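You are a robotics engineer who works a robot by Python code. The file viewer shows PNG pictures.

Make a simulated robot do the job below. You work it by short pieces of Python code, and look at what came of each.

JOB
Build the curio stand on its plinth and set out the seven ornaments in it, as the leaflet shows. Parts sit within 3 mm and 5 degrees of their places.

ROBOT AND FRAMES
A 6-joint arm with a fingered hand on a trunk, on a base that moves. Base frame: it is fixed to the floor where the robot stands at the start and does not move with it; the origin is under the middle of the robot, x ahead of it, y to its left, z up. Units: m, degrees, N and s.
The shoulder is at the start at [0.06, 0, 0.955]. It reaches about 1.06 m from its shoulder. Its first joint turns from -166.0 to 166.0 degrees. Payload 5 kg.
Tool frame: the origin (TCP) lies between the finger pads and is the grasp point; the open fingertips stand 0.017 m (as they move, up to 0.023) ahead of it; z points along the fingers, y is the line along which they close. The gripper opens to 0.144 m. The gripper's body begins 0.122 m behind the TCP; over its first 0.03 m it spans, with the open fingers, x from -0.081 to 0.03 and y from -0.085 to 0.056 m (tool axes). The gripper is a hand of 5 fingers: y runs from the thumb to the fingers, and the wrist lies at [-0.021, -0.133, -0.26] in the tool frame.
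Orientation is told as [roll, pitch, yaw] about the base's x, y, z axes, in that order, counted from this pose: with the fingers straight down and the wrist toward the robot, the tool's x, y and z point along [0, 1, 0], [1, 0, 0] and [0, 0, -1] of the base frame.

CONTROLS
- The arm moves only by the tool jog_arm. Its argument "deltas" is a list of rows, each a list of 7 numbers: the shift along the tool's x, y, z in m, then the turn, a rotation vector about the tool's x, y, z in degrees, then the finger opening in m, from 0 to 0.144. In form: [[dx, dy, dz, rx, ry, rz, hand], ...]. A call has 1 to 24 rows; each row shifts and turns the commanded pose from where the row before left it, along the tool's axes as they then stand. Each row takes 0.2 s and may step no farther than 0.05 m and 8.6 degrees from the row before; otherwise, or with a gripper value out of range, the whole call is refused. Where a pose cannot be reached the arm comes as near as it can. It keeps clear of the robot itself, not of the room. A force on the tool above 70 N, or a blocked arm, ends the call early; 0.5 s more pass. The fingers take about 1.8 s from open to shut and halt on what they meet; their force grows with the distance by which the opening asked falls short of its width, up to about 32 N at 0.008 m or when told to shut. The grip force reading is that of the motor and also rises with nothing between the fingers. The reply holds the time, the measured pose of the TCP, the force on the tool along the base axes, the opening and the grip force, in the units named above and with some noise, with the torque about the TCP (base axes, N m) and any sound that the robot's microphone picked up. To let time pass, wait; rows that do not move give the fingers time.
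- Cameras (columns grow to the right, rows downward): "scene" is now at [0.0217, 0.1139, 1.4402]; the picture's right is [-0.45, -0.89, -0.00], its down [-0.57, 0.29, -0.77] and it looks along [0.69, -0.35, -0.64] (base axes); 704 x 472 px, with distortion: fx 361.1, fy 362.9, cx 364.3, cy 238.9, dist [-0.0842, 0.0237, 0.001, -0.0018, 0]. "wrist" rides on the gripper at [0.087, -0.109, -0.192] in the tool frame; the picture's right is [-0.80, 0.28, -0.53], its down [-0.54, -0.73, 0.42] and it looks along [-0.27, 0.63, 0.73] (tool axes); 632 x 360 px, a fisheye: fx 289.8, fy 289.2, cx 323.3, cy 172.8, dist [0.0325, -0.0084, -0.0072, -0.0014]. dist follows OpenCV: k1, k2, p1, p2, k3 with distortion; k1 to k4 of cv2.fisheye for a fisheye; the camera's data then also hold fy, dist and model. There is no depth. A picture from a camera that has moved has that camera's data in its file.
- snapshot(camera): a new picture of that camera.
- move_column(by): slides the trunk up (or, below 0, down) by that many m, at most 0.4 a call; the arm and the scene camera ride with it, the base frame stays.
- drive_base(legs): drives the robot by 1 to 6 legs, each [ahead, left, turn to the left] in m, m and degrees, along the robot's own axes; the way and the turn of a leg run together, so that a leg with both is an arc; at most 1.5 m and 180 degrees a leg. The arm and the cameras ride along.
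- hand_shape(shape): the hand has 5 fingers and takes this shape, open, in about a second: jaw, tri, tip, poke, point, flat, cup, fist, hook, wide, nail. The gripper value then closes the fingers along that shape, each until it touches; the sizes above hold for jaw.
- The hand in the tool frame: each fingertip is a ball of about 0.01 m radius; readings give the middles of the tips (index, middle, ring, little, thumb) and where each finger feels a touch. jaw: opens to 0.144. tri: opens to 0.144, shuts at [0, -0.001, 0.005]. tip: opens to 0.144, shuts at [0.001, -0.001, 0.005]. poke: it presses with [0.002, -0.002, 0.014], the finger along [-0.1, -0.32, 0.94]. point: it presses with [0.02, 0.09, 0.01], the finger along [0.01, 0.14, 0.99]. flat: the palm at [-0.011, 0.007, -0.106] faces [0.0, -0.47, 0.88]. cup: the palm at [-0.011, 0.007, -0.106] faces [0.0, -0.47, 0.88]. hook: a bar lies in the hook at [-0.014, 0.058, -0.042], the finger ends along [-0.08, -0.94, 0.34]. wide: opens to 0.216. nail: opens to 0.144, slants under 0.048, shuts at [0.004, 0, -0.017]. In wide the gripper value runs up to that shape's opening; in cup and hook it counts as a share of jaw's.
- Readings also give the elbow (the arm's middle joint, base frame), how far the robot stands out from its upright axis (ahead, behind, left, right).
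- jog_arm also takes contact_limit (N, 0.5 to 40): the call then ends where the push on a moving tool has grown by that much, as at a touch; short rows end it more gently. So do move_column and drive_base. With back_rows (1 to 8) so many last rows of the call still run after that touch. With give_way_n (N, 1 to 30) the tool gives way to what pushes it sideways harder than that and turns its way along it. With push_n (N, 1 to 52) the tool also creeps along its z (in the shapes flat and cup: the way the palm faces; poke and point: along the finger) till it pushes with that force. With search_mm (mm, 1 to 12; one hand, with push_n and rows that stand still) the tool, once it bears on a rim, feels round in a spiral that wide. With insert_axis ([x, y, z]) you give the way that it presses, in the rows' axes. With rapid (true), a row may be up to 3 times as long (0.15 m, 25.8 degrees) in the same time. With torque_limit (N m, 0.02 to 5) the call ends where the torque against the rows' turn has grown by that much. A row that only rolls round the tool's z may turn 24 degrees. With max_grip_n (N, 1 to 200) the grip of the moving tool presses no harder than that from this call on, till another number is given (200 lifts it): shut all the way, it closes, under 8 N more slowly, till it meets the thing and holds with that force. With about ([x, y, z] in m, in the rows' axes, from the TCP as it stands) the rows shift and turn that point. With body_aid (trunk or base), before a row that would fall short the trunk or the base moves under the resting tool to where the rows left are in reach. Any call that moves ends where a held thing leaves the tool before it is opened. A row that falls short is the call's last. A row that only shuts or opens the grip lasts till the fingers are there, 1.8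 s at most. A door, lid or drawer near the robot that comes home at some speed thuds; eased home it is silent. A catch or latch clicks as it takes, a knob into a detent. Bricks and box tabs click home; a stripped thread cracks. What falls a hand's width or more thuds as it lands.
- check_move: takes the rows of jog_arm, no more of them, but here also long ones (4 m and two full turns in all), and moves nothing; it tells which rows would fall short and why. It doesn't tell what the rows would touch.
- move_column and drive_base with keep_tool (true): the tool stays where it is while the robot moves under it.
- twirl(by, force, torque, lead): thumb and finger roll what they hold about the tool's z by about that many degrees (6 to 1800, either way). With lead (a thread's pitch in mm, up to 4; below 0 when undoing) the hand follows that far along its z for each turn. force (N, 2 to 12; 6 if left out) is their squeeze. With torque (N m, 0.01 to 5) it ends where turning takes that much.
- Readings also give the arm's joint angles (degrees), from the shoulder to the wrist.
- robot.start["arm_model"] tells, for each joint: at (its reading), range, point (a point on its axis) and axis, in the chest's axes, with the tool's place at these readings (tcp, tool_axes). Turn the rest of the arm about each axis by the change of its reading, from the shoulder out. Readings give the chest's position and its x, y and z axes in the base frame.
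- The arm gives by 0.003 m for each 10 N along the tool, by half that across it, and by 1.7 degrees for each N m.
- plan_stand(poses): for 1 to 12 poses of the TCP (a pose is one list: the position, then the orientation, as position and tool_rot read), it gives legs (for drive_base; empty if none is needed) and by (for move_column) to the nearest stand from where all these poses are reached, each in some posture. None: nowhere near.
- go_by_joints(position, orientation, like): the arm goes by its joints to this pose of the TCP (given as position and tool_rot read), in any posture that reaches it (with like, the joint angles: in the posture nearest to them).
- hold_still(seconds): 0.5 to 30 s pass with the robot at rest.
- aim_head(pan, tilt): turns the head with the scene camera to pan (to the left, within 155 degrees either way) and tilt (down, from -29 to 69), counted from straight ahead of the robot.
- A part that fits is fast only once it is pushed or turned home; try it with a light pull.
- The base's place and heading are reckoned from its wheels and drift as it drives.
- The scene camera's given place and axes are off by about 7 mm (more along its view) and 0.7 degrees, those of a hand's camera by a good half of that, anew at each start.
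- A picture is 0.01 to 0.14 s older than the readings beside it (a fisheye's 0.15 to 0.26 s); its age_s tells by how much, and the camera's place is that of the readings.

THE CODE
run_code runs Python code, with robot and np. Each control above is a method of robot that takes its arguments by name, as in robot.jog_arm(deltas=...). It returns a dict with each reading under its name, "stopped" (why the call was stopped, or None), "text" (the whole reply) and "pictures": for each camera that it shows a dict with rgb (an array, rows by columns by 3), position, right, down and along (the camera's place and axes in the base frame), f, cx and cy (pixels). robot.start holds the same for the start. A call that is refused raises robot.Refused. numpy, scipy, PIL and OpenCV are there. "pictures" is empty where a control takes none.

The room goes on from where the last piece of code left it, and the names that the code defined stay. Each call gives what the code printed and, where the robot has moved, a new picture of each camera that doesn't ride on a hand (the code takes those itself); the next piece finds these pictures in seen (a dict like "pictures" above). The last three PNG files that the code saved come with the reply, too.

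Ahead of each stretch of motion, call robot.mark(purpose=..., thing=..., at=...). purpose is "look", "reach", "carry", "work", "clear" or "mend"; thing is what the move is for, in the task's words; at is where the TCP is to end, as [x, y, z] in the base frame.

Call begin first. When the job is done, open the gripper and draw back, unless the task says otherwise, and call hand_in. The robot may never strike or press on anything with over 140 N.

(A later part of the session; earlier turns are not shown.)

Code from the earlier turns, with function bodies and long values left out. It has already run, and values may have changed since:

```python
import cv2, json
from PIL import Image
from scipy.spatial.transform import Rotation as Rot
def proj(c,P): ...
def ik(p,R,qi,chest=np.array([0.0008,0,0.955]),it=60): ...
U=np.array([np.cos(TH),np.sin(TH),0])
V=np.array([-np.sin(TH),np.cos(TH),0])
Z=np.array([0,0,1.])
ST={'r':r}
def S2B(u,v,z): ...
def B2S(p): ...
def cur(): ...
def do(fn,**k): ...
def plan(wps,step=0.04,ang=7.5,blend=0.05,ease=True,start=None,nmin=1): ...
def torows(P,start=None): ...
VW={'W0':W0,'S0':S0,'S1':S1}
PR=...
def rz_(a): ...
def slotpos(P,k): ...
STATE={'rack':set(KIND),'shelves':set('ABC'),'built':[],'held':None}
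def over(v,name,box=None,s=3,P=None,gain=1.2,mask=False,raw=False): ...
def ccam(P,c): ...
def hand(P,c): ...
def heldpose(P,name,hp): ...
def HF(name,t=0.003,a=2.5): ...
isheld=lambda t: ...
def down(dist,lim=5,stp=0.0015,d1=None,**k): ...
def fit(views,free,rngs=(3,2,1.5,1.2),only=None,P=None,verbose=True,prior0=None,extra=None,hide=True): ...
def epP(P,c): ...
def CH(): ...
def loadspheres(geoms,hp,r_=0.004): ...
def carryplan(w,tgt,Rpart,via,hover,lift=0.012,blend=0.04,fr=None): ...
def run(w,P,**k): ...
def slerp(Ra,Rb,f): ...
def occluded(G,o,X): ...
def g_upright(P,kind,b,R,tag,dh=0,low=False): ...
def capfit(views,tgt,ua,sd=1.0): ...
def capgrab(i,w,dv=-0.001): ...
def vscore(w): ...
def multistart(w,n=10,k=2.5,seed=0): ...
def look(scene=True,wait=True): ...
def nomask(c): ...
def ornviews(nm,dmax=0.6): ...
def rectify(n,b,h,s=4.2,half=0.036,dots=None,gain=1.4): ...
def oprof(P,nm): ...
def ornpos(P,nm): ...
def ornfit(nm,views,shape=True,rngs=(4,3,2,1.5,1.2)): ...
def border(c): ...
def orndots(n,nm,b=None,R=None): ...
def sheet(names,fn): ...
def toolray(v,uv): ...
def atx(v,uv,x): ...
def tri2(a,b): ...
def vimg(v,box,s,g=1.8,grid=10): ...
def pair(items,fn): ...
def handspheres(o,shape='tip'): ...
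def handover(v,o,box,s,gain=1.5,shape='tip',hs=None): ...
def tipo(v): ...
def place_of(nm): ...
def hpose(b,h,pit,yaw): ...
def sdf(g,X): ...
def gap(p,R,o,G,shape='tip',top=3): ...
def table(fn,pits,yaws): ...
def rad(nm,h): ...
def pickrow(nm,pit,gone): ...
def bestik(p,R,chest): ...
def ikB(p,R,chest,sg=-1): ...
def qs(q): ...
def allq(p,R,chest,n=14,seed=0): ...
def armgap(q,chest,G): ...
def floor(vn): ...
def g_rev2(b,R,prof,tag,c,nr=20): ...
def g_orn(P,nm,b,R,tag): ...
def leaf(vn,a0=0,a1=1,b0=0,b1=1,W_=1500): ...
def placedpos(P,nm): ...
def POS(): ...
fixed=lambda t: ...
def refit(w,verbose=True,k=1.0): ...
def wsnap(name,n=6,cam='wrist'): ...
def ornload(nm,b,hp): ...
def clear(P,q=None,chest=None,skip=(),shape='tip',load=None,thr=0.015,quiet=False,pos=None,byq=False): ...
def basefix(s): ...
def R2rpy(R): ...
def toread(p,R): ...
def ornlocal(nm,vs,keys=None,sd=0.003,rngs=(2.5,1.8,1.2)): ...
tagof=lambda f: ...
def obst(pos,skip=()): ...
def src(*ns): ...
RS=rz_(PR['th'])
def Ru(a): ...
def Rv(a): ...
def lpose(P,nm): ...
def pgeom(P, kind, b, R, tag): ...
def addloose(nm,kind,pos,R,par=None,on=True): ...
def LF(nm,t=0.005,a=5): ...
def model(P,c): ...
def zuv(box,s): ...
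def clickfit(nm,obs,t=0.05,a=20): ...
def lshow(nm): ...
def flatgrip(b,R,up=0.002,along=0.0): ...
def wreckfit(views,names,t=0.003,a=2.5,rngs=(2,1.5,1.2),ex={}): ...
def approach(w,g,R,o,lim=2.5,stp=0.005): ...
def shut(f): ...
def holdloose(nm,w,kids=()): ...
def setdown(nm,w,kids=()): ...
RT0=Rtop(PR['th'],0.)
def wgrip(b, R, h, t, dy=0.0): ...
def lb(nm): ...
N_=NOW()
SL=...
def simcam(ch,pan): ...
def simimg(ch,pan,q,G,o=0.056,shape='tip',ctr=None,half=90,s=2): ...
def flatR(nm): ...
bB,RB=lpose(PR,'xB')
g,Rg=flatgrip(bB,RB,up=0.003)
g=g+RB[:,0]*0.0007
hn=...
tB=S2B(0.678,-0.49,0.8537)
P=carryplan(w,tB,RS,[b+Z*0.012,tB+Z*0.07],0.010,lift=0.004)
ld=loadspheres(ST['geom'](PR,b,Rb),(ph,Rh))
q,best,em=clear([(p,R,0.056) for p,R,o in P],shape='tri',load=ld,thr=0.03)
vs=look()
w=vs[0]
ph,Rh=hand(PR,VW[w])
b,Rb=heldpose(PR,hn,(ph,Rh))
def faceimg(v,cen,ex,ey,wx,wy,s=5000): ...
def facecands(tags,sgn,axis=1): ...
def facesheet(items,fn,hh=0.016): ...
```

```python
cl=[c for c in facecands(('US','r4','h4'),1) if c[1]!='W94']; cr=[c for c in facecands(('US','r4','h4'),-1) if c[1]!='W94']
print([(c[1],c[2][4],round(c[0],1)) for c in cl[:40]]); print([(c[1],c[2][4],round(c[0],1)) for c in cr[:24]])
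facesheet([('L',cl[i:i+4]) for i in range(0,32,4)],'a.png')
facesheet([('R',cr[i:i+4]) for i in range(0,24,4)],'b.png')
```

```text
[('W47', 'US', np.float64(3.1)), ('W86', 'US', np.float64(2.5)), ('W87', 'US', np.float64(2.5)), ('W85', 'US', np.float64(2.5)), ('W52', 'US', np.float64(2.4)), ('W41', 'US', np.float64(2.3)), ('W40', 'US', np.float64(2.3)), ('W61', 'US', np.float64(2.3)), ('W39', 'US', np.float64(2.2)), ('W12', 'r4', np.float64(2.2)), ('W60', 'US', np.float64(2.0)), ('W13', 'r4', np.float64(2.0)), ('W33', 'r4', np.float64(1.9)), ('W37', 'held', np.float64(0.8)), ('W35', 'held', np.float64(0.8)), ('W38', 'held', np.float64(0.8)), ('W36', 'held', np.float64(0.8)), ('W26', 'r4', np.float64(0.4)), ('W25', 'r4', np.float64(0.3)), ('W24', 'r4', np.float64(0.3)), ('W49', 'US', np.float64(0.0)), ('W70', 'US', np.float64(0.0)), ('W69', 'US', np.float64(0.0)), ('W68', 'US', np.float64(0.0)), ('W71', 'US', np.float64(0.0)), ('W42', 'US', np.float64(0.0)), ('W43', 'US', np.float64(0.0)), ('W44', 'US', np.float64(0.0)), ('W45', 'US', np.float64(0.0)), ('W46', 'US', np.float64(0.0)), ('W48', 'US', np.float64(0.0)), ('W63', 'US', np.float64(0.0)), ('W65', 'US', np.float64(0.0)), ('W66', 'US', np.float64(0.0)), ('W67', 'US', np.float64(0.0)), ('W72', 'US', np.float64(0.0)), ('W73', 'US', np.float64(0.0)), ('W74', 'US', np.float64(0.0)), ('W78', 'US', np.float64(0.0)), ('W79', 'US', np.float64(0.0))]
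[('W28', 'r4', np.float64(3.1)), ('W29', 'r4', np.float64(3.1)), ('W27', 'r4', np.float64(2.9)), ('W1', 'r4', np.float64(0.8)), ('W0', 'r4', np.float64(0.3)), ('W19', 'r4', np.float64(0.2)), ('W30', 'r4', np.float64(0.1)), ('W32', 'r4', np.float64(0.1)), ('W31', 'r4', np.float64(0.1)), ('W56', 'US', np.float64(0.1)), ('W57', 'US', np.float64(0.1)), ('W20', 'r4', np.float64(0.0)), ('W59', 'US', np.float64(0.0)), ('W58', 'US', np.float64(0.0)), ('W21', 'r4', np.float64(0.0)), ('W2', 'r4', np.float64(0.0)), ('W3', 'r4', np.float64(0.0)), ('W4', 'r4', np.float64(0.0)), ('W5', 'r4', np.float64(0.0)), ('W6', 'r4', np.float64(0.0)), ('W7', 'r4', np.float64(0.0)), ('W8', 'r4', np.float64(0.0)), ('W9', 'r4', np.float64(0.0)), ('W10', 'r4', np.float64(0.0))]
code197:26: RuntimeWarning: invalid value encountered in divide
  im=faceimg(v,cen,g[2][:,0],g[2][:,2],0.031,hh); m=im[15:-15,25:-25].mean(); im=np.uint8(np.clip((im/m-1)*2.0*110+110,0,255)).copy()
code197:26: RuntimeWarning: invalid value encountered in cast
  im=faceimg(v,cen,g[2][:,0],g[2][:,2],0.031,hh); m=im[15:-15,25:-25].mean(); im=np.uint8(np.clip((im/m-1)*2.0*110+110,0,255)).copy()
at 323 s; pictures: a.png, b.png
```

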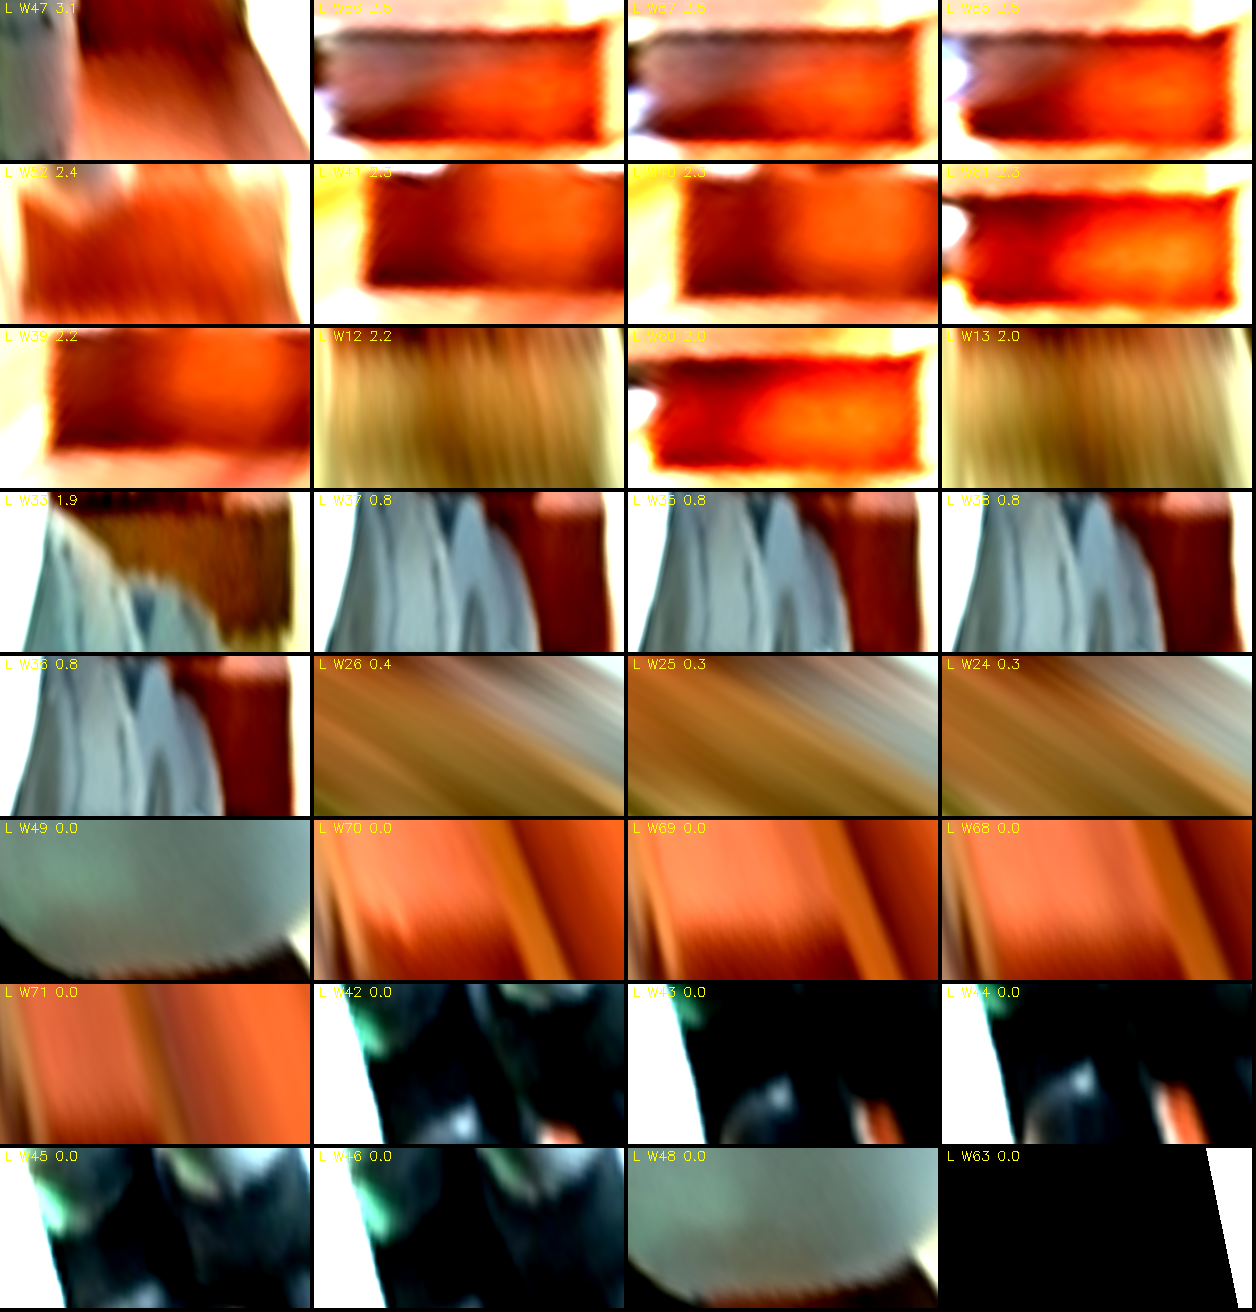

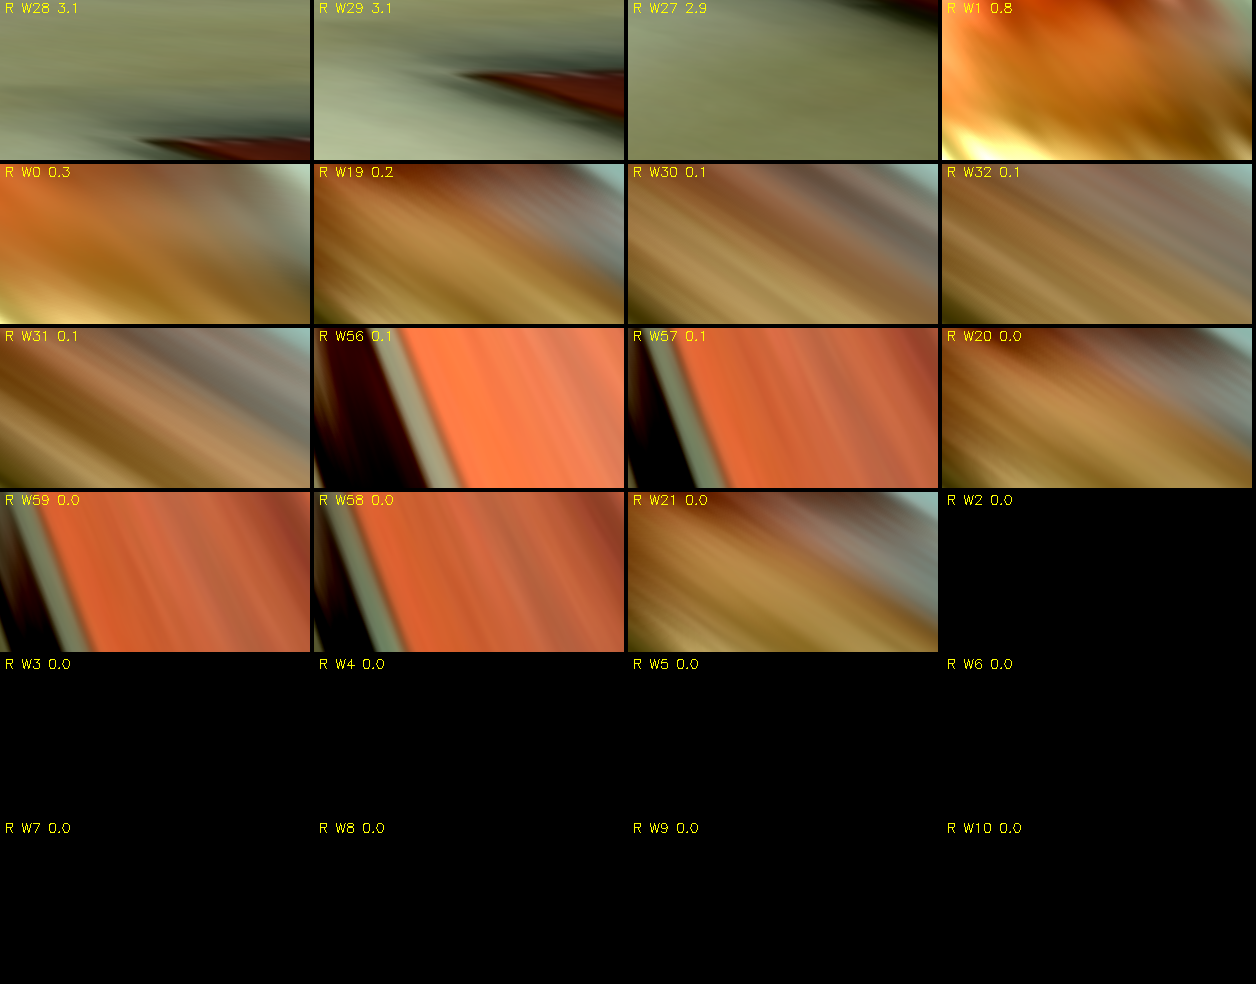

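```python
b,Rb=setdown('B',w)
addloose('pB','B',B2S(b)*[1,1,0]+[0,0,0.8537],rz_(np.degrees(np.arctan2(Rb[1,0],Rb[0,0]))))
bC,RC_=lpose(PR,'wC'); g,Rg=flatgrip(bC,RS,up=0.0,along=0.030); g=g+U*0.001; ph,Rh=hand(PR,VW[w]); ST['o']=0.074
P=plan([(ph+Z*0.15,Rh,0.074),(g+Z*0.08,Rg,0.076),(g+Z*0.035,Rg,0.076)],start=(ph,Rh))
q,best,em=clear(P,shape='tri',thr=0.025); print(gap(g,Rg,0.074,obst(POS()),'tri',6))
assert min(v[0] for v in best.values())>0.005
r=do(robot.jog_arm,deltas=[[0]*6+[0.074]])
robot.mark(purpose='mend',thing='short shelf on the leaning uprights',at=[float(x) for x in g])
run(w,P)
vs=look(); w=vs[0]
over(w,'a.png',None,2,gain=1.4); over(vs[1],'b.png',(380,250,600,400),5,gain=1.6)
```

```text
n 13 ik err 0.0000 q end [ 17   1   0 127  31  25 -59] q4 72..126 q5 18..30 q6 25..50 q7 -76..-55 max step 8 | index/pM 12@0, thumb/pB 15@0, middle/pA 16@0, index/pA 16@0, middle/pB 16@0, index/pB 17@0, middle/pM 17@0, index/table 21@0, middle/table 21@0, thumb/table 22@0, middle/wT 23@12, thumb/wC 24@12
[(np.float64(7.0), 'thumbtip', 'wC'), (np.float64(14.6), 'indextip', 'w1'), (np.float64(19.6), 'middletip', 'wT'), (np.float64(25.6), 'indextip', 'w1t'), (np.float64(28.0), 'middletip', 'wTb'), (np.float64(54.2), 'middletip', 'w2')]
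t 324.6 stop None S [ 0.6797 -0.4861  0.8577] rot [0.1, 1.1, 4.8] F [-0.2, -0.1, 0.6] T [0.03, -0.03, 0.05] open 0.0742 grip 0.0 q [33.2, 48.7, 0.0, 75.2, 31.2, 38.5, -78.2]
    {'mean force': [-0.12, -0.03, -0.04], 'touch': [[0.0188, 0.0499, 0.0167], None, None, None, None], "joints allow a turn about the tool's z of": [20.0, -50.0]}
t 327.6 stop None S [ 0.5304 -0.2293  0.9806] rot [0.2, 0.6, 5.2] F [-0.3, 0.1, 0.4] T [0.0, -0.04, 0.0] open 0.0748 grip 0.2 q [17.2, 1.3, 0.0, 127.0, 31.4, 25.1, -60.2]
    {"joints allow a turn about the tool's z of": [0.0, -100.0]}
W112:678/0.39 extra  
   scores [394, 394] corr [-0.9  2.8  0.   1.  -0.7  0. ]
at 328 s; pictures: scene, a.png, b.png
```

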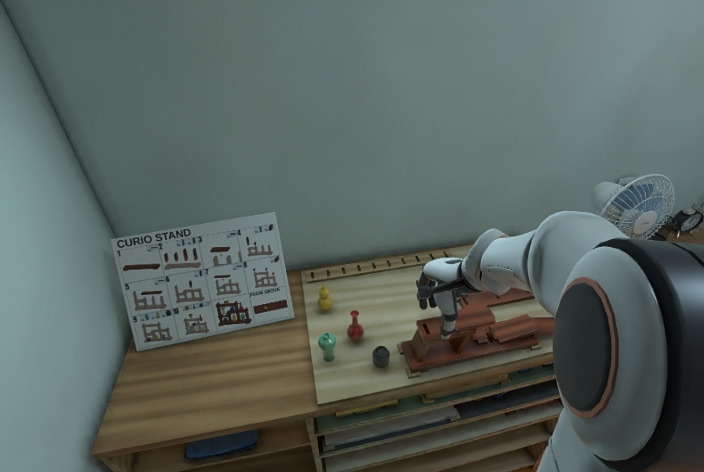

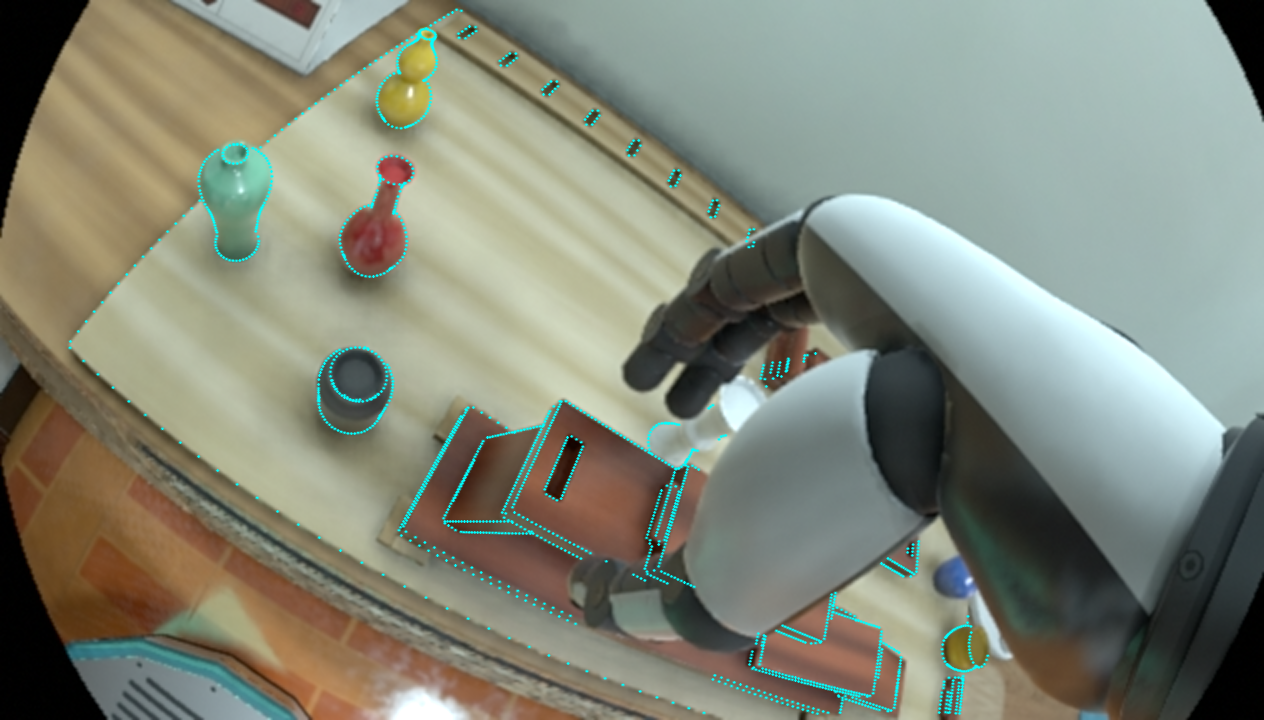

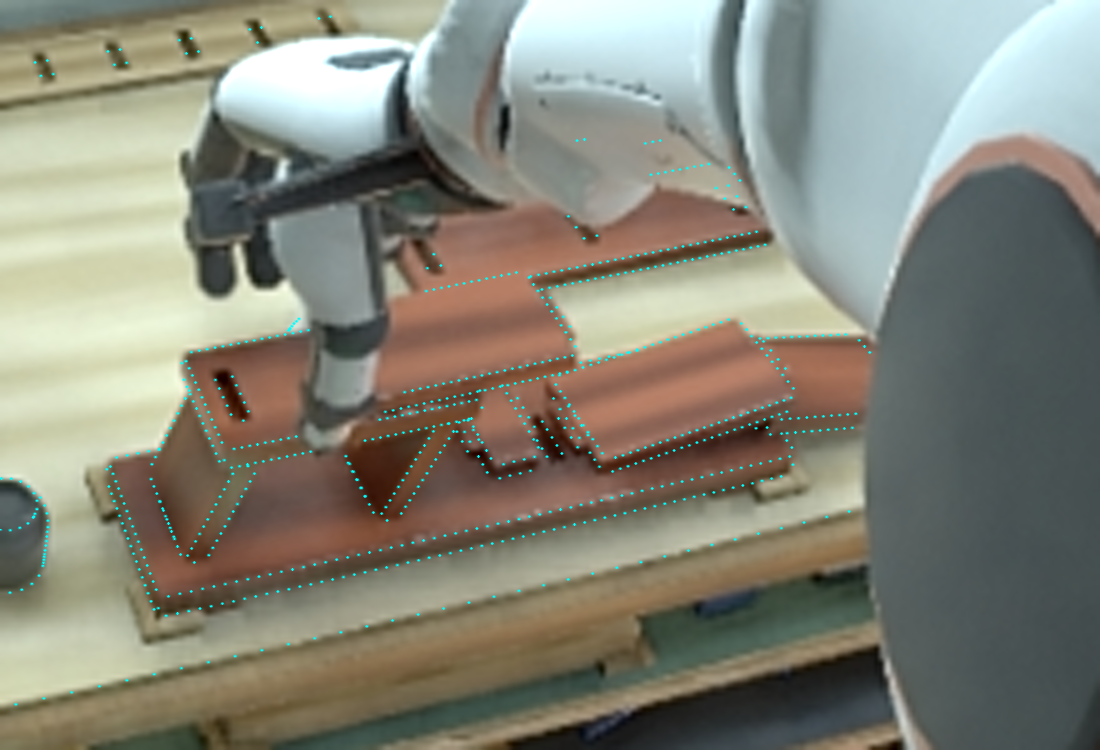

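```python
wreckfit(vs+['W108','W110','S110','W97'],['wC','wT','w1','w2','pB'])
bC,RC_=lpose(PR,'wC'); g,Rg=flatgrip(bC,RS,up=0.0,along=0.030); g=g+U*0.0016
r=approach(w,g,Rg,0.072,lim=2.0)
vs=look(); w=vs[0]; ph,Rh=hand(PR,VW[w]); print(np.round(B2S(ph-g)*1e3,1),np.round(np.degrees(Rot.from_matrix(Rg.T@Rh).as_rotvec()),2),ST['r']['fingertips'])
over(w,'a.png',(150,100,420,340),4,gain=1.5)
```

```text
wC C at [ 532.3 -258.8  948.2] x [ 1.    -0.    -0.004] y [0.    1.    0.008] z [ 0.004 -0.008  1.   ]
   wT T at [ 534.1 -316.6  954.8] x [1.    0.011 0.01 ] y [-0.01  -0.003  1.   ] z [ 0.011 -1.    -0.003]
   w1 M at [ 532.2 -198.   899.2] x [1.    0.012 0.014] y [-0.015  0.961  0.276] z [-0.01  -0.276  0.961]
   w2 M at [ 532.6 -297.4  899.6] x [0.999 0.031 0.023] y [-0.036  0.958  0.283] z [-0.014 -0.284  0.959]
   pB B at [ 677.6 -489.9  854.1] x [1.    0.004 0.025] y [-0.004  1.     0.004] z [-0.025 -0.004  1.   ]
t 330.1 stop None S [ 0.5338 -0.2248  0.9491] rot [0.1, 0.3, 5.2] F [-0.4, 1.0, 0.4] T [-0.03, -0.02, 0.01] open 0.0715 grip 0.1 q [16.7, 4.8, 0.0, 128.6, 42.7, 20.2, -69.2]
    {"joints allow a turn about the tool's z of": [0.0, -100.0]}
W113:634/0.37 extra  
   scores [366, 365] corr [-0.   0.9  0.6 -0.9 -0.2 -0.2]
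[-0.   1.3  0.8] [-0.25  0.03 -0.04] [[0.0128, 0.0468, 0.0059], [-0.012, 0.0461, 0.006], [-0.0353, -0.0099, -0.0775], [-0.0515, -0.0125, -0.0864], [-0.0001, -0.0468, 0.0043]]
at 331 s; pictures: scene, a.png
```

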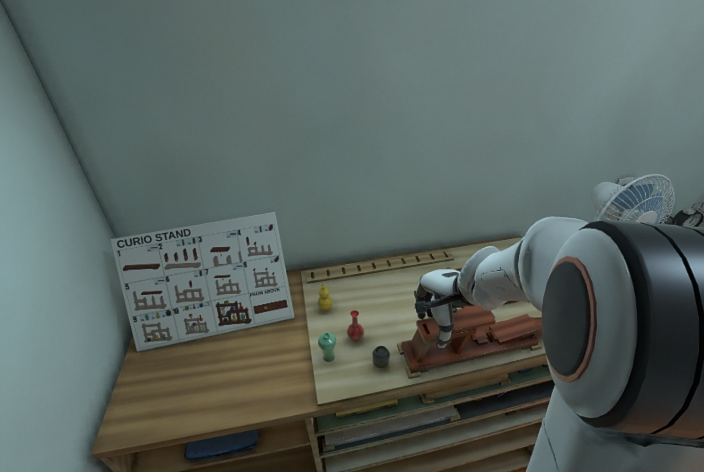

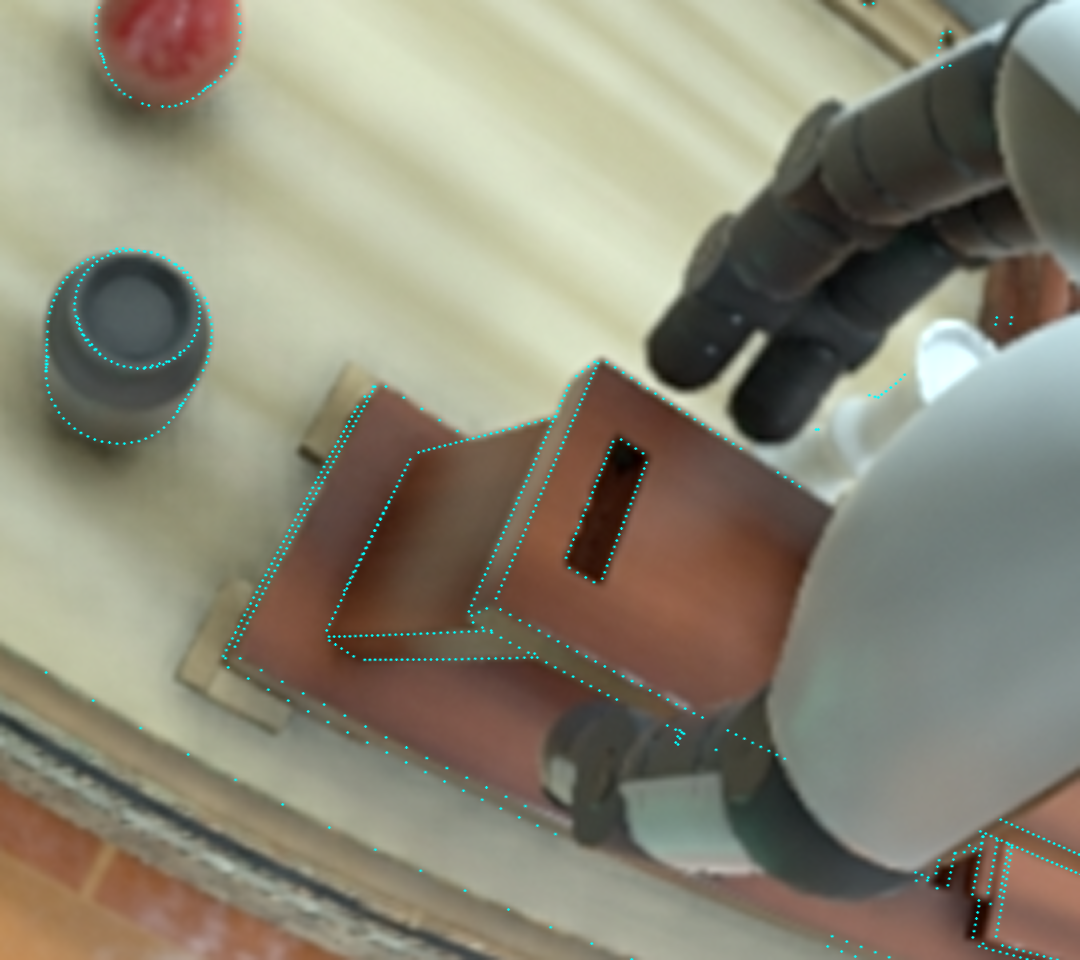

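```python
r=shut(7)
p,R=cur(); D=B2S((slotpos(N_,1)+slotpos(N_,2))/2-bC)[1]; print(D)
robot.mark(purpose='mend',thing='short shelf on the leaning uprights',at=[float(x) for x in p+V*D])
fs=np.array([.04,.11,.2,.3,.4,.5,.6,.7,.8,.88,.95,1.0]); th_=np.radians(16.7)*(1-fs); hz=(0.07*np.cos(th_)+0.012*np.sin(th_))-0.0705+0.0003*np.sin(np.pi*fs)
r=do(robot.jog_arm,deltas=torows([(p+V*D*f+Z*z,R,0.) for f,z in zip(fs,hz)]),contact_limit=6)
STATE['loose']-={'wC','w1','w2','wT'}
bT,RT_=lpose(PR,'wT'); addloose('yT','T',B2S(bT+V*D),RT_)
addloose('yC','C',B2S(bC+V*D)-[0,0,.0004],RS)
for nm,k in (('y1',1),('y2',2)): addloose(nm,'M',B2S(slotpos(N_,k)+Z*0.035),RS)
vs=look(); w=vs[0]; print(ST['r']['mean force'])
wreckfit(vs,['yC','yT','y1','y2'],t=0.002,a=1.5)
over(w,'a.png',(150,100,420,340),4,gain=1.5); over(vs[1],'b.png',(380,270,560,390),6,gain=1.6)
```

```text
t 333.0 stop None S [ 0.535  -0.2259  0.9475] rot [0.1, 0.3, 5.2] F [-1.0, 0.1, 0.4] T [-0.02, 0.04, 0.04] open 0.0541 grip 7.5 q [16.8, 5.0, 0.0, 128.5, 43.1, 20.1, -69.6]
    {'mean force': [-0.26, -0.06, 0.07], 'touch': [[0.0135, 0.0283, 0.0059], [-0.0117, 0.0287, 0.0062], None, None, [0.0002, -0.0322, 0.0044]], "joints allow a turn about the tool's z of": [0.0, -100.0]}
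   tips [[0.0131, 0.0356, 0.0059], [-0.0121, 0.0376, 0.0057], [-0.0356, -0.0073, -0.0919], [-0.0518, -0.0078, -0.0997], [-0.0006, -0.0415, 0.0043]] [('touch', [[0.0135, 0.0283, 0.0059], [-0.0117, 0.0287, 0.0062], None, None, [0.0002, -0.0322, 0.0044]])]
0.021397799191585024
t 335.7 stop None S [ 0.5341 -0.2057  0.9474] rot [0.0, 0.2, 5.2] F [1.1, -0.2, -0.4] T [0.0, -0.05, 0.04] open 0.0539 grip 7.2 q [13.9, 3.9, 0.0, 129.9, 41.9, 18.0, -65.3]
    {'touch': [[0.0124, 0.0278, 0.0061], [-0.0123, 0.0284, 0.0067], None, None, [0.0007, -0.0325, 0.003]], "joints allow a turn about the tool's z of": [0.0, -110.0]}
W114:626/0.35 extra  
   scores [362, 361] corr [-0.5  3.1 -0.1 -1.1 -1.3  0.1]
[0.28, -0.21, 0.18]
   yC C at [ 532.1 -238.2  948.9] x [ 1.    -0.001 -0.005] y [ 0.001  1.    -0.   ] z [0.005 0.    1.   ]
   yT T at [ 533.9 -295.8  954.6] x [ 1.     0.019 -0.001] y [0.001 0.006 1.   ] z [ 0.019 -1.     0.006]
   y1 M at [ 532.2 -188.   899.5] x [1.    0.003 0.008] y [-0.003  1.     0.002] z [-0.008 -0.002  1.   ]
   y2 M at [ 533.  -287.9  899.4] x [ 1.     0.003 -0.002] y [-0.003  1.    -0.006] z [0.002 0.006 1.   ]
at 336 s; pictures: scene, a.png, b.png
```

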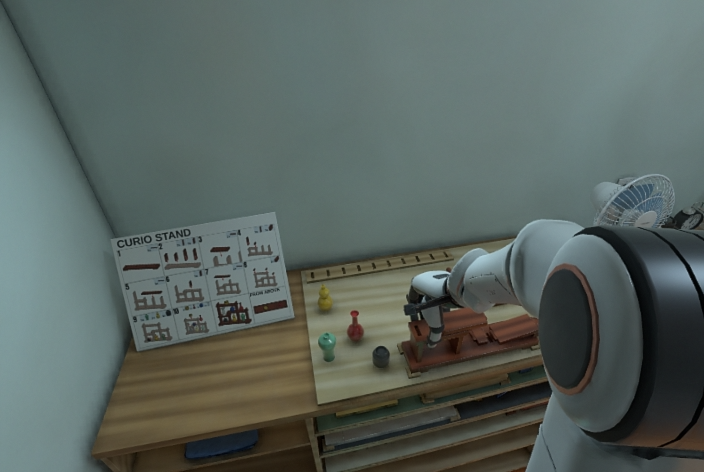

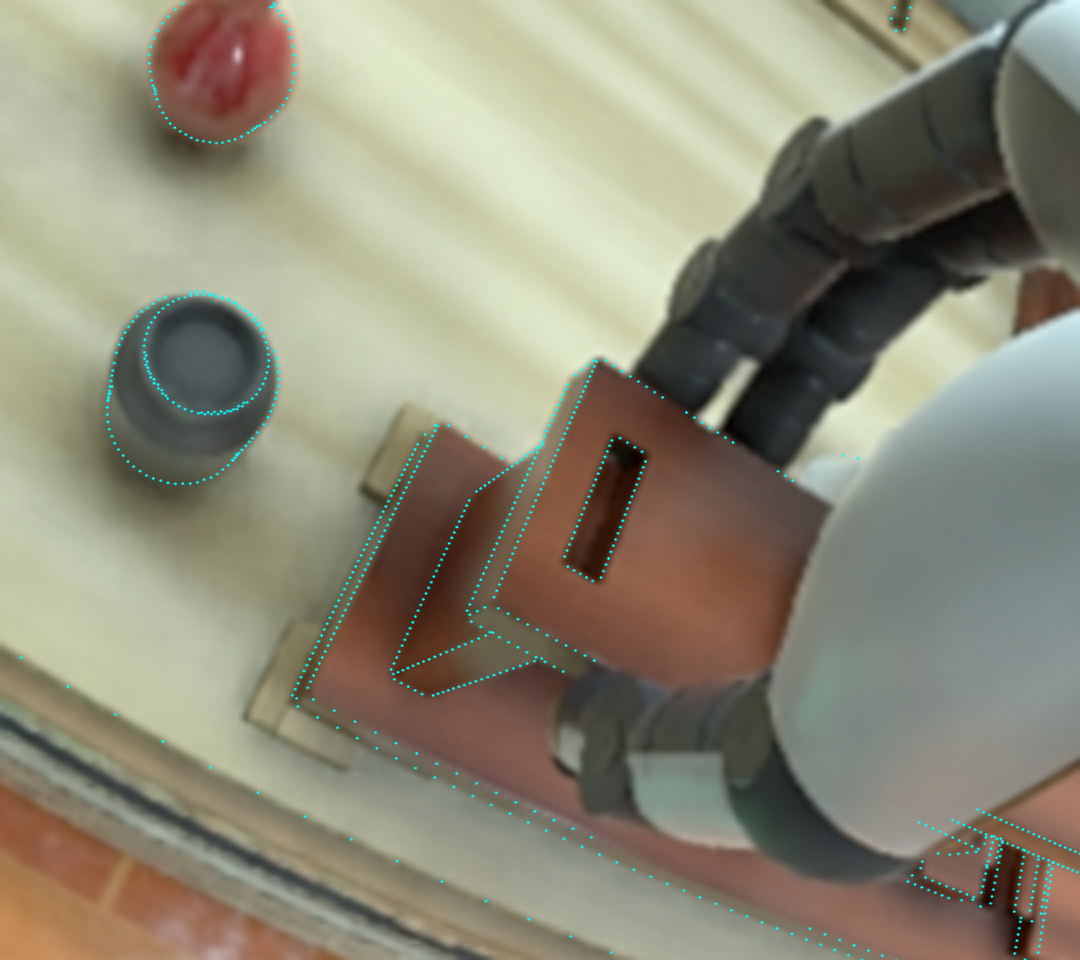

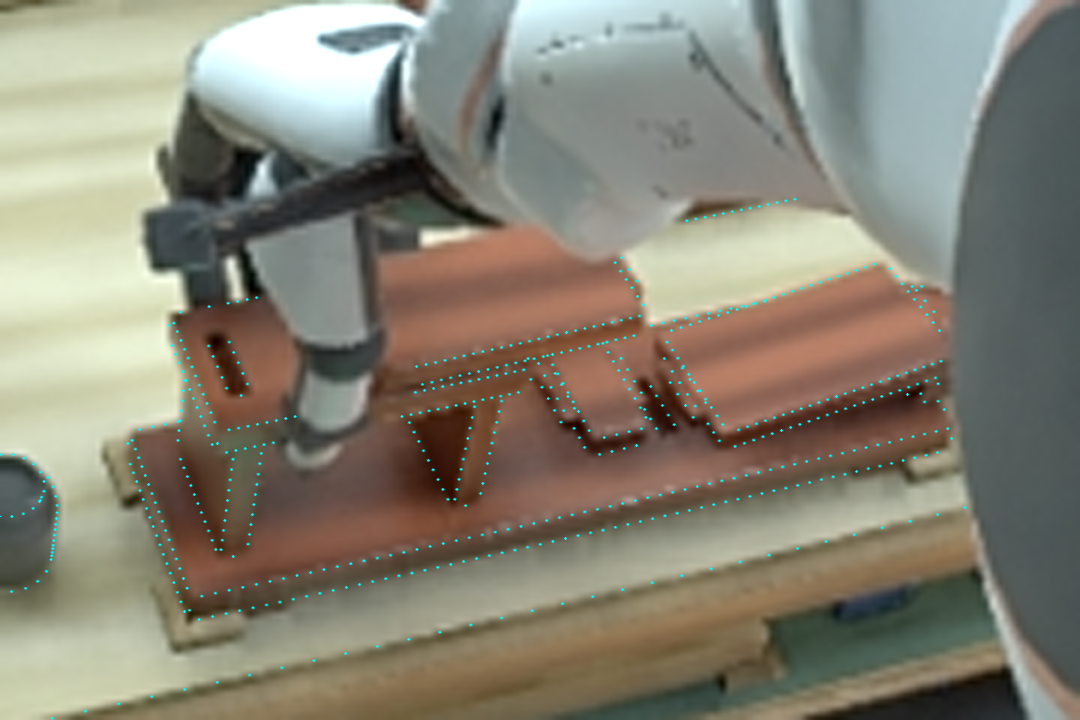

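```python
PIN2=np.array([0.0005,-0.002,0.0047])
def wgrip(b,R,h,t,dy=0.0):
    Rh=R@RS.T@Ru(-90)@Ru(t)@RT0
    return b+R@np.array([0,dy,h])-Rh@PIN2,Rh
def standpath(b,Rb,hp,tgt,Rt,via,fr,hover=0.016,lift=0.012,lean=None,step=0.03,ang=6.5,o=0.0):
    ph,Rh=hp; rv=Rot.from_matrix(Rt@Rb.T).as_rotvec(); K=[b+Z*lift]+list(via)+[tgt+Z*hover]; fr=[0]+list(fr)+[1]; lean=[0]+list(lean or [0]*len(via))+[0]; wps=[]
    for i in range(1,len(K)):
        m=max(1,int(np.ceil(abs(fr[i]-fr[i-1])*np.degrees(np.linalg.norm(rv))/20)))
        for a in np.arange(1,m+1)/m:
            dR=Rv(lean[i-1]+(lean[i]-lean[i-1])*a)@Rot.from_rotvec(rv*(fr[i-1]+(fr[i]-fr[i-1])*a)).as_matrix(); wps.append((K[i-1]+(K[i]-K[i-1])*a+dR@(ph-b),dR@Rh,o))
    so=ST['o']; ST['o']=o; P=[(ph+Z*lift*.3,Rh,o),(ph+Z*lift,Rh,o)]+plan(wps,step=step,ang=ang,blend=0.03,start=(ph+Z*lift,Rh)); ST['o']=so; return P
def qtrace(P,q,ch=None):
    out=[]
    for p,R,o in P: q,e=ik(p,R,q,CH() if ch is None else ch,80); out.append(q)
    return np.array(out)
b,Rb=lb('yT'); g,Rg=wgrip(b,Rb,0.080,55,dy=0.001); ph,Rh=hand(PR,VW[w])
print(gap(g,Rg,0.072,obst(POS()),'tip',5))
ST['o']=0.144
P1=plan([(g+Z*0.06-V*0.01,slerp(Rh,Rg,0.75),0.08),(g-Rg[:,2]*0.035,Rg,0.074)],start=(ph+Z*0.07,Rh)); ST['o']=0.
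q,_,_=clear(P1,shape='tip',thr=0.025); q=qtrace([(g,Rg,0)],q)[-1]
P2=standpath(b,Rb,(g,Rg),SL['C1'],RS,[SL['C1']+Z*0.028],[1.0])
ld=loadspheres(g_upright(PR,'T',b,Rb,'x',low=True),(g,Rg))
clear([(p,R,0.052) for p,R,o in P2],q=q,shape='tip',load=ld,thr=0.02,skip=('yT','yTt','yTb'))
print(np.round(qtrace(P2,q)).astype(int))
```

```text
[(np.float64(8.0), 'thumbtip', 'yT'), (np.float64(11.8), 'middle', 'yTt'), (np.float64(13.8), 'thumbtip', 'yC'), (np.float64(27.9), 'thumbtip', 'y2'), (np.float64(35.2), 'thumbtip', 'y2t')]
n 9 ik err 0.0000 q end [ 47  43   0  88  33  96 -92] q4 87..124 q5 27..37 q6 32..95 q7 -92..-57 max step 12 | thumb/yT 14@8, index/yT 16@8
n 18 ik err 0.0000 q end [-13  -5   0 129 -76  42  33] q4 93..129 q5 -75..37 q6 26..92 q7 -93..33 max step 21 | load/yC 3@0, thumb/yC 10@0, index/yC 12@0, load/y2t 15@0, load/y2 18@0, load/y1t 18@17
[[ 45  41   0  93  37  92 -94]
 [ 45  40   0  93  36  92 -93]
 [ 45  38   0  95  37  89 -93]
 [ 43  32   0  98  37  83 -91]
 [ 41  27   0 102  38  77 -89]
 [ 39  22   0 105  38  71 -87]
 [ 37  17   0 108  37  65 -85]
 [ 34  12   0 112  37  58 -81]
 [ 31   8   0 114  35  52 -77]
 [ 27   4   0 117  31  45 -71]
 [ 22   0   0 120  25  38 -62]
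 [ 17  -3   0 122  16  33 -50]
 [ 12  -6   0 124   0  28 -34]
 [  6  -7   0 125 -20  27 -13]
 [  0  -8   0 127 -41  29   6]
 [ -6  -8   0 128 -59  34  20]
 [-12  -7   0 128 -72  41  29]
 [-13  -5   0 129 -76  42  33]]
at 336 s; pictures: none, as the robot has not moved
```

```python
robot.mark(purpose='clear',thing='short shelf',at=[float(x) for x in ph+Z*0.07])
r=do(robot.jog_arm,deltas=[[0]*6+[0.076]]); ST['o']=0.076
run(w,plan([(ph+Z*0.07,Rh,0.078)],start=(ph,Rh)))
robot.mark(purpose='mend',thing='fallen tall upright',at=[float(x) for x in g])
do(robot.hand_shape,shape='tip'); ST['o']=0.144
run((ph+Z*0.07,Rh),P1)
vs=look(); w=vs[0]
wreckfit(vs,['yC','yT','y1','y2','wS'],t=0.002,a=1.5)
b,Rb=lb('yT'); g,Rg=wgrip(b,Rb,0.080,55,dy=0.001); ph,Rh=hand(PR,VW[w]); print(np.round(Rg.T@(ph-g)*1e3,1),np.round(np.degrees(Rot.from_matrix(Rg.T@Rh).as_rotvec()),2),ST['r']['fingertips'])
over(w,'a.png',None,2,gain=1.4); over(vs[1],'b.png',(380,270,560,390),6,gain=1.6)
```

```text
t 337.9 stop None S [ 0.5339 -0.2057  0.9474] rot [0.1, 0.3, 5.2] F [0.0, -0.1, 0.0] T [0.01, 0.01, -0.02] open 0.0762 grip 0.0 q [13.9, 3.9, 0.0, 129.9, 41.8, 18.1, -65.2]
    {'mean force': [-0.02, -0.06, 0.05], "joints allow a turn about the tool's z of": [0.0, -110.0]}
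t 339.0 stop None S [ 0.5365 -0.2061  1.019 ] rot [0.1, 0.2, 5.2] F [-0.3, -0.9, 0.2] T [-0.02, -0.01, 0.0] open 0.0771 grip 0.0 q [13.8, -2.8, 0.0, 125.7, 20.8, 28.2, -48.2]
    {"joints allow a turn about the tool's z of": [0.0, -100.0]}
t 339.9 stop None S [ 0.5361 -0.2058  1.0194] rot [0.1, 0.2, 5.2] F [-0.4, 0.4, 0.1] T [0.01, 0.04, 0.03] open 0.131 grip 0.0 q [13.8, -2.9, 0.0, 125.7, 20.7, 28.3, -48.1]
t 343.0 stop None S [ 0.5364 -0.3517  0.9786] rot [54.6, 0.4, 6.1] F [0.2, 0.6, 0.0] T [0.03, -0.01, -0.03] open 0.0735 grip 0.0 q [47.0, 42.1, 0.0, 88.5, 33.6, 95.2, -92.2]
    {"joints allow a turn about the tool's z of": [140.0, -60.0]}
W115:687/0.37 extra  
   scores [420, 420] corr [-2.7  3.2 -0.4 -1.1  0.   2. ]
   yC C at [ 532.6 -238.5  948.2] x [ 1.     0.    -0.003] y [-0.     1.     0.001] z [ 0.003 -0.001  1.   ]
   yT T at [ 534.3 -296.5  954.9] x [1.    0.005 0.012] y [-0.012  0.006  1.   ] z [ 0.005 -1.     0.006]
   y1 M at [ 532.5 -188.   899.9] x [1.    0.002 0.004] y [-0.002  1.     0.007] z [-0.004 -0.007  1.   ]
   y2 M at [ 532.4 -287.7  899.7] x [1.    0.007 0.002] y [-0.007  1.    -0.008] z [-0.002  0.008  1.   ]
   wS S at [ 543.5 -361.8  870.7] x [1.    0.001 0.025] y [-0.025  0.029  0.999] z [ 0.001 -1.     0.029]
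[  1.3   1.7 -32.7] [ 1.13 -0.28  0.57] [[-0.0006, 0.048, 0.0061], [-0.0126, -0.0063, -0.0667], [-0.0351, -0.0101, -0.0794], [-0.0522, -0.0127, -0.088], [0.0004, -0.0475, 0.004]]
at 344 s; pictures: scene, a.png, b.png
```

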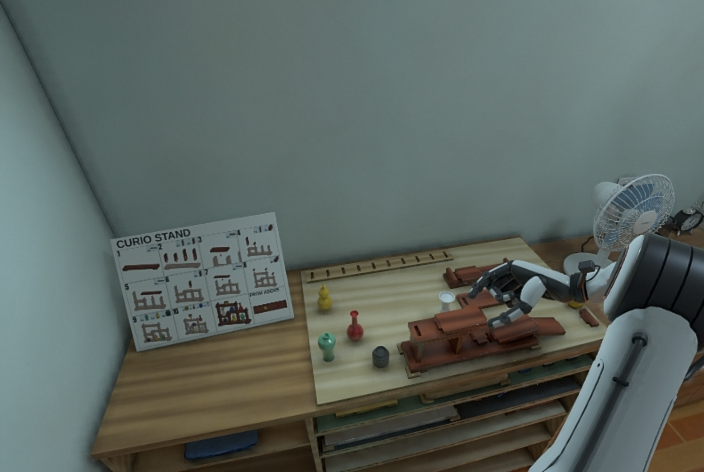

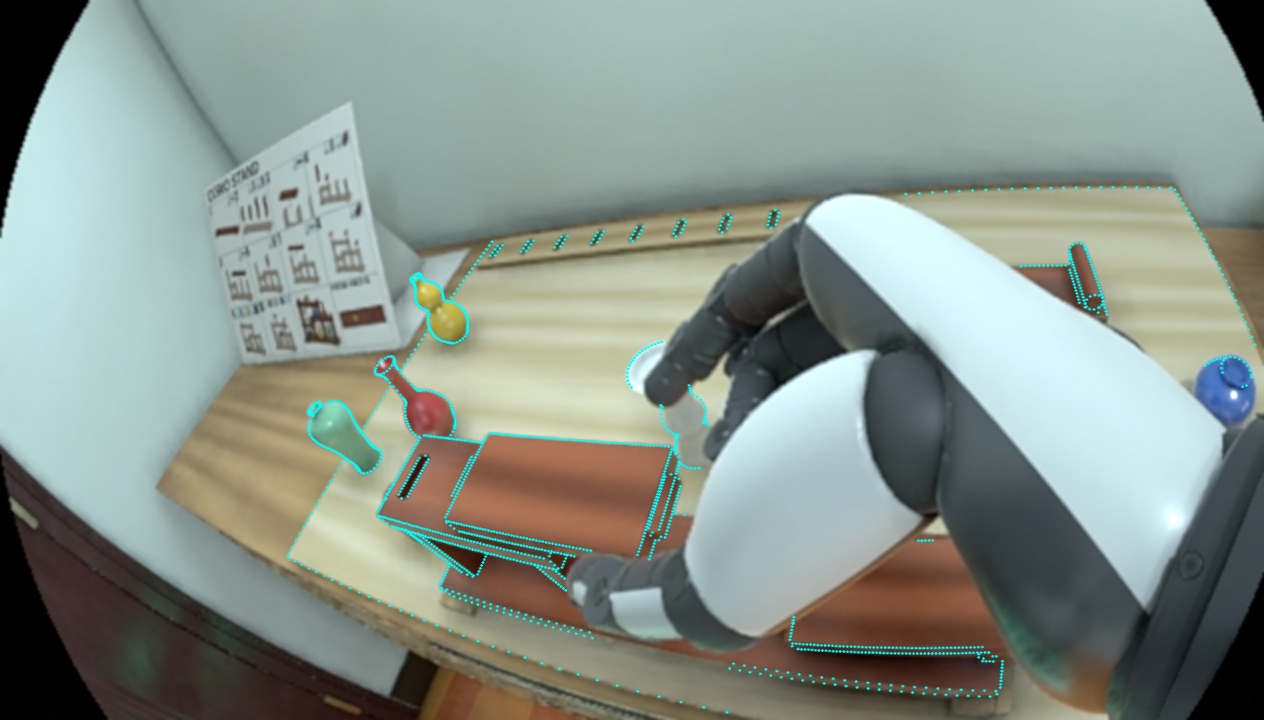

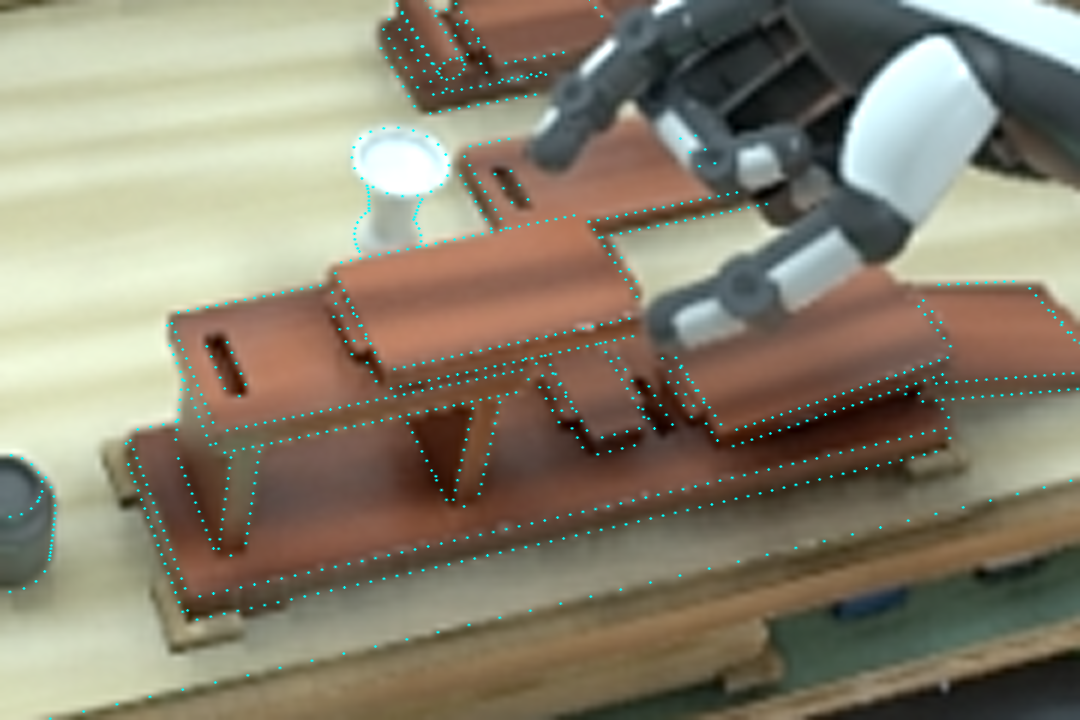

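```python
PIN2=np.array([0.0002,-0.001,0.0048])
def level(R):
    # keep the tilt about the width axis and the heading, drop the roll
    x=R[:,0].copy(); x[2]=0; x/=np.linalg.norm(x); z=R[:,2]-x*(R[:,2]@x); z/=np.linalg.norm(z); return np.c_[x,np.cross(z,x),z]
b,Rb=lb('yT'); c_=b+Rb[:,2]*.055; Rb=level(Rb); b=c_-Rb[:,2]*.055; g,Rg=wgrip(b,Rb,0.080,55,dy=0.0003)
r=approach(w,g,Rg,0.068,lim=2.0)
vs=look(); w=vs[0]; v1=list(vs); wreckfit(vs+['W115','S115'],['yT'],t=0.002,a=1.0)
ph,Rh=hand(PR,VW[w]); b,Rb=lb('yT'); print('pinch in part',np.round(Rb.T@(ph+Rh@PIN2-b)*1e3,1),np.round(np.degrees(Rot.from_matrix(Rg.T@Rh).as_rotvec()),2),ST['r']['fingertips'])
pair([(w,(200,150,400,330),4),(vs[1],(430,290,520,350),8)],'a.png')
```

```text
t 345.3 stop None S [ 0.5339 -0.3252  0.9568] rot [54.9, 0.1, 5.6] F [0.6, 0.0, 0.2] T [0.02, -0.03, 0.02] open 0.0672 grip 0.1 q [45.7, 41.2, 0.0, 94.1, 37.5, 91.3, -94.5]
    {"joints allow a turn about the tool's z of": [150.0, -60.0]}
W116:732/0.31 extra  
   scores [475, 474] corr [-1.8  2.4  0.2 -0.2 -1.8  1.9]
   yT T at [ 534.3 -296.4  954.9] x [1.    0.006 0.013] y [-0.013  0.008  1.   ] z [ 0.005 -1.     0.008]
pinch in part [-0.1 -0.2 79.6] [0.15 0.09 0.06] [[-0.0004, 0.044, 0.0061], [-0.0126, -0.0063, -0.0667], [-0.0354, -0.0102, -0.0778], [-0.0524, -0.0117, -0.0864], [-0.0005, -0.0464, 0.0052]]
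at 346 s; pictures: scene, a.png
```

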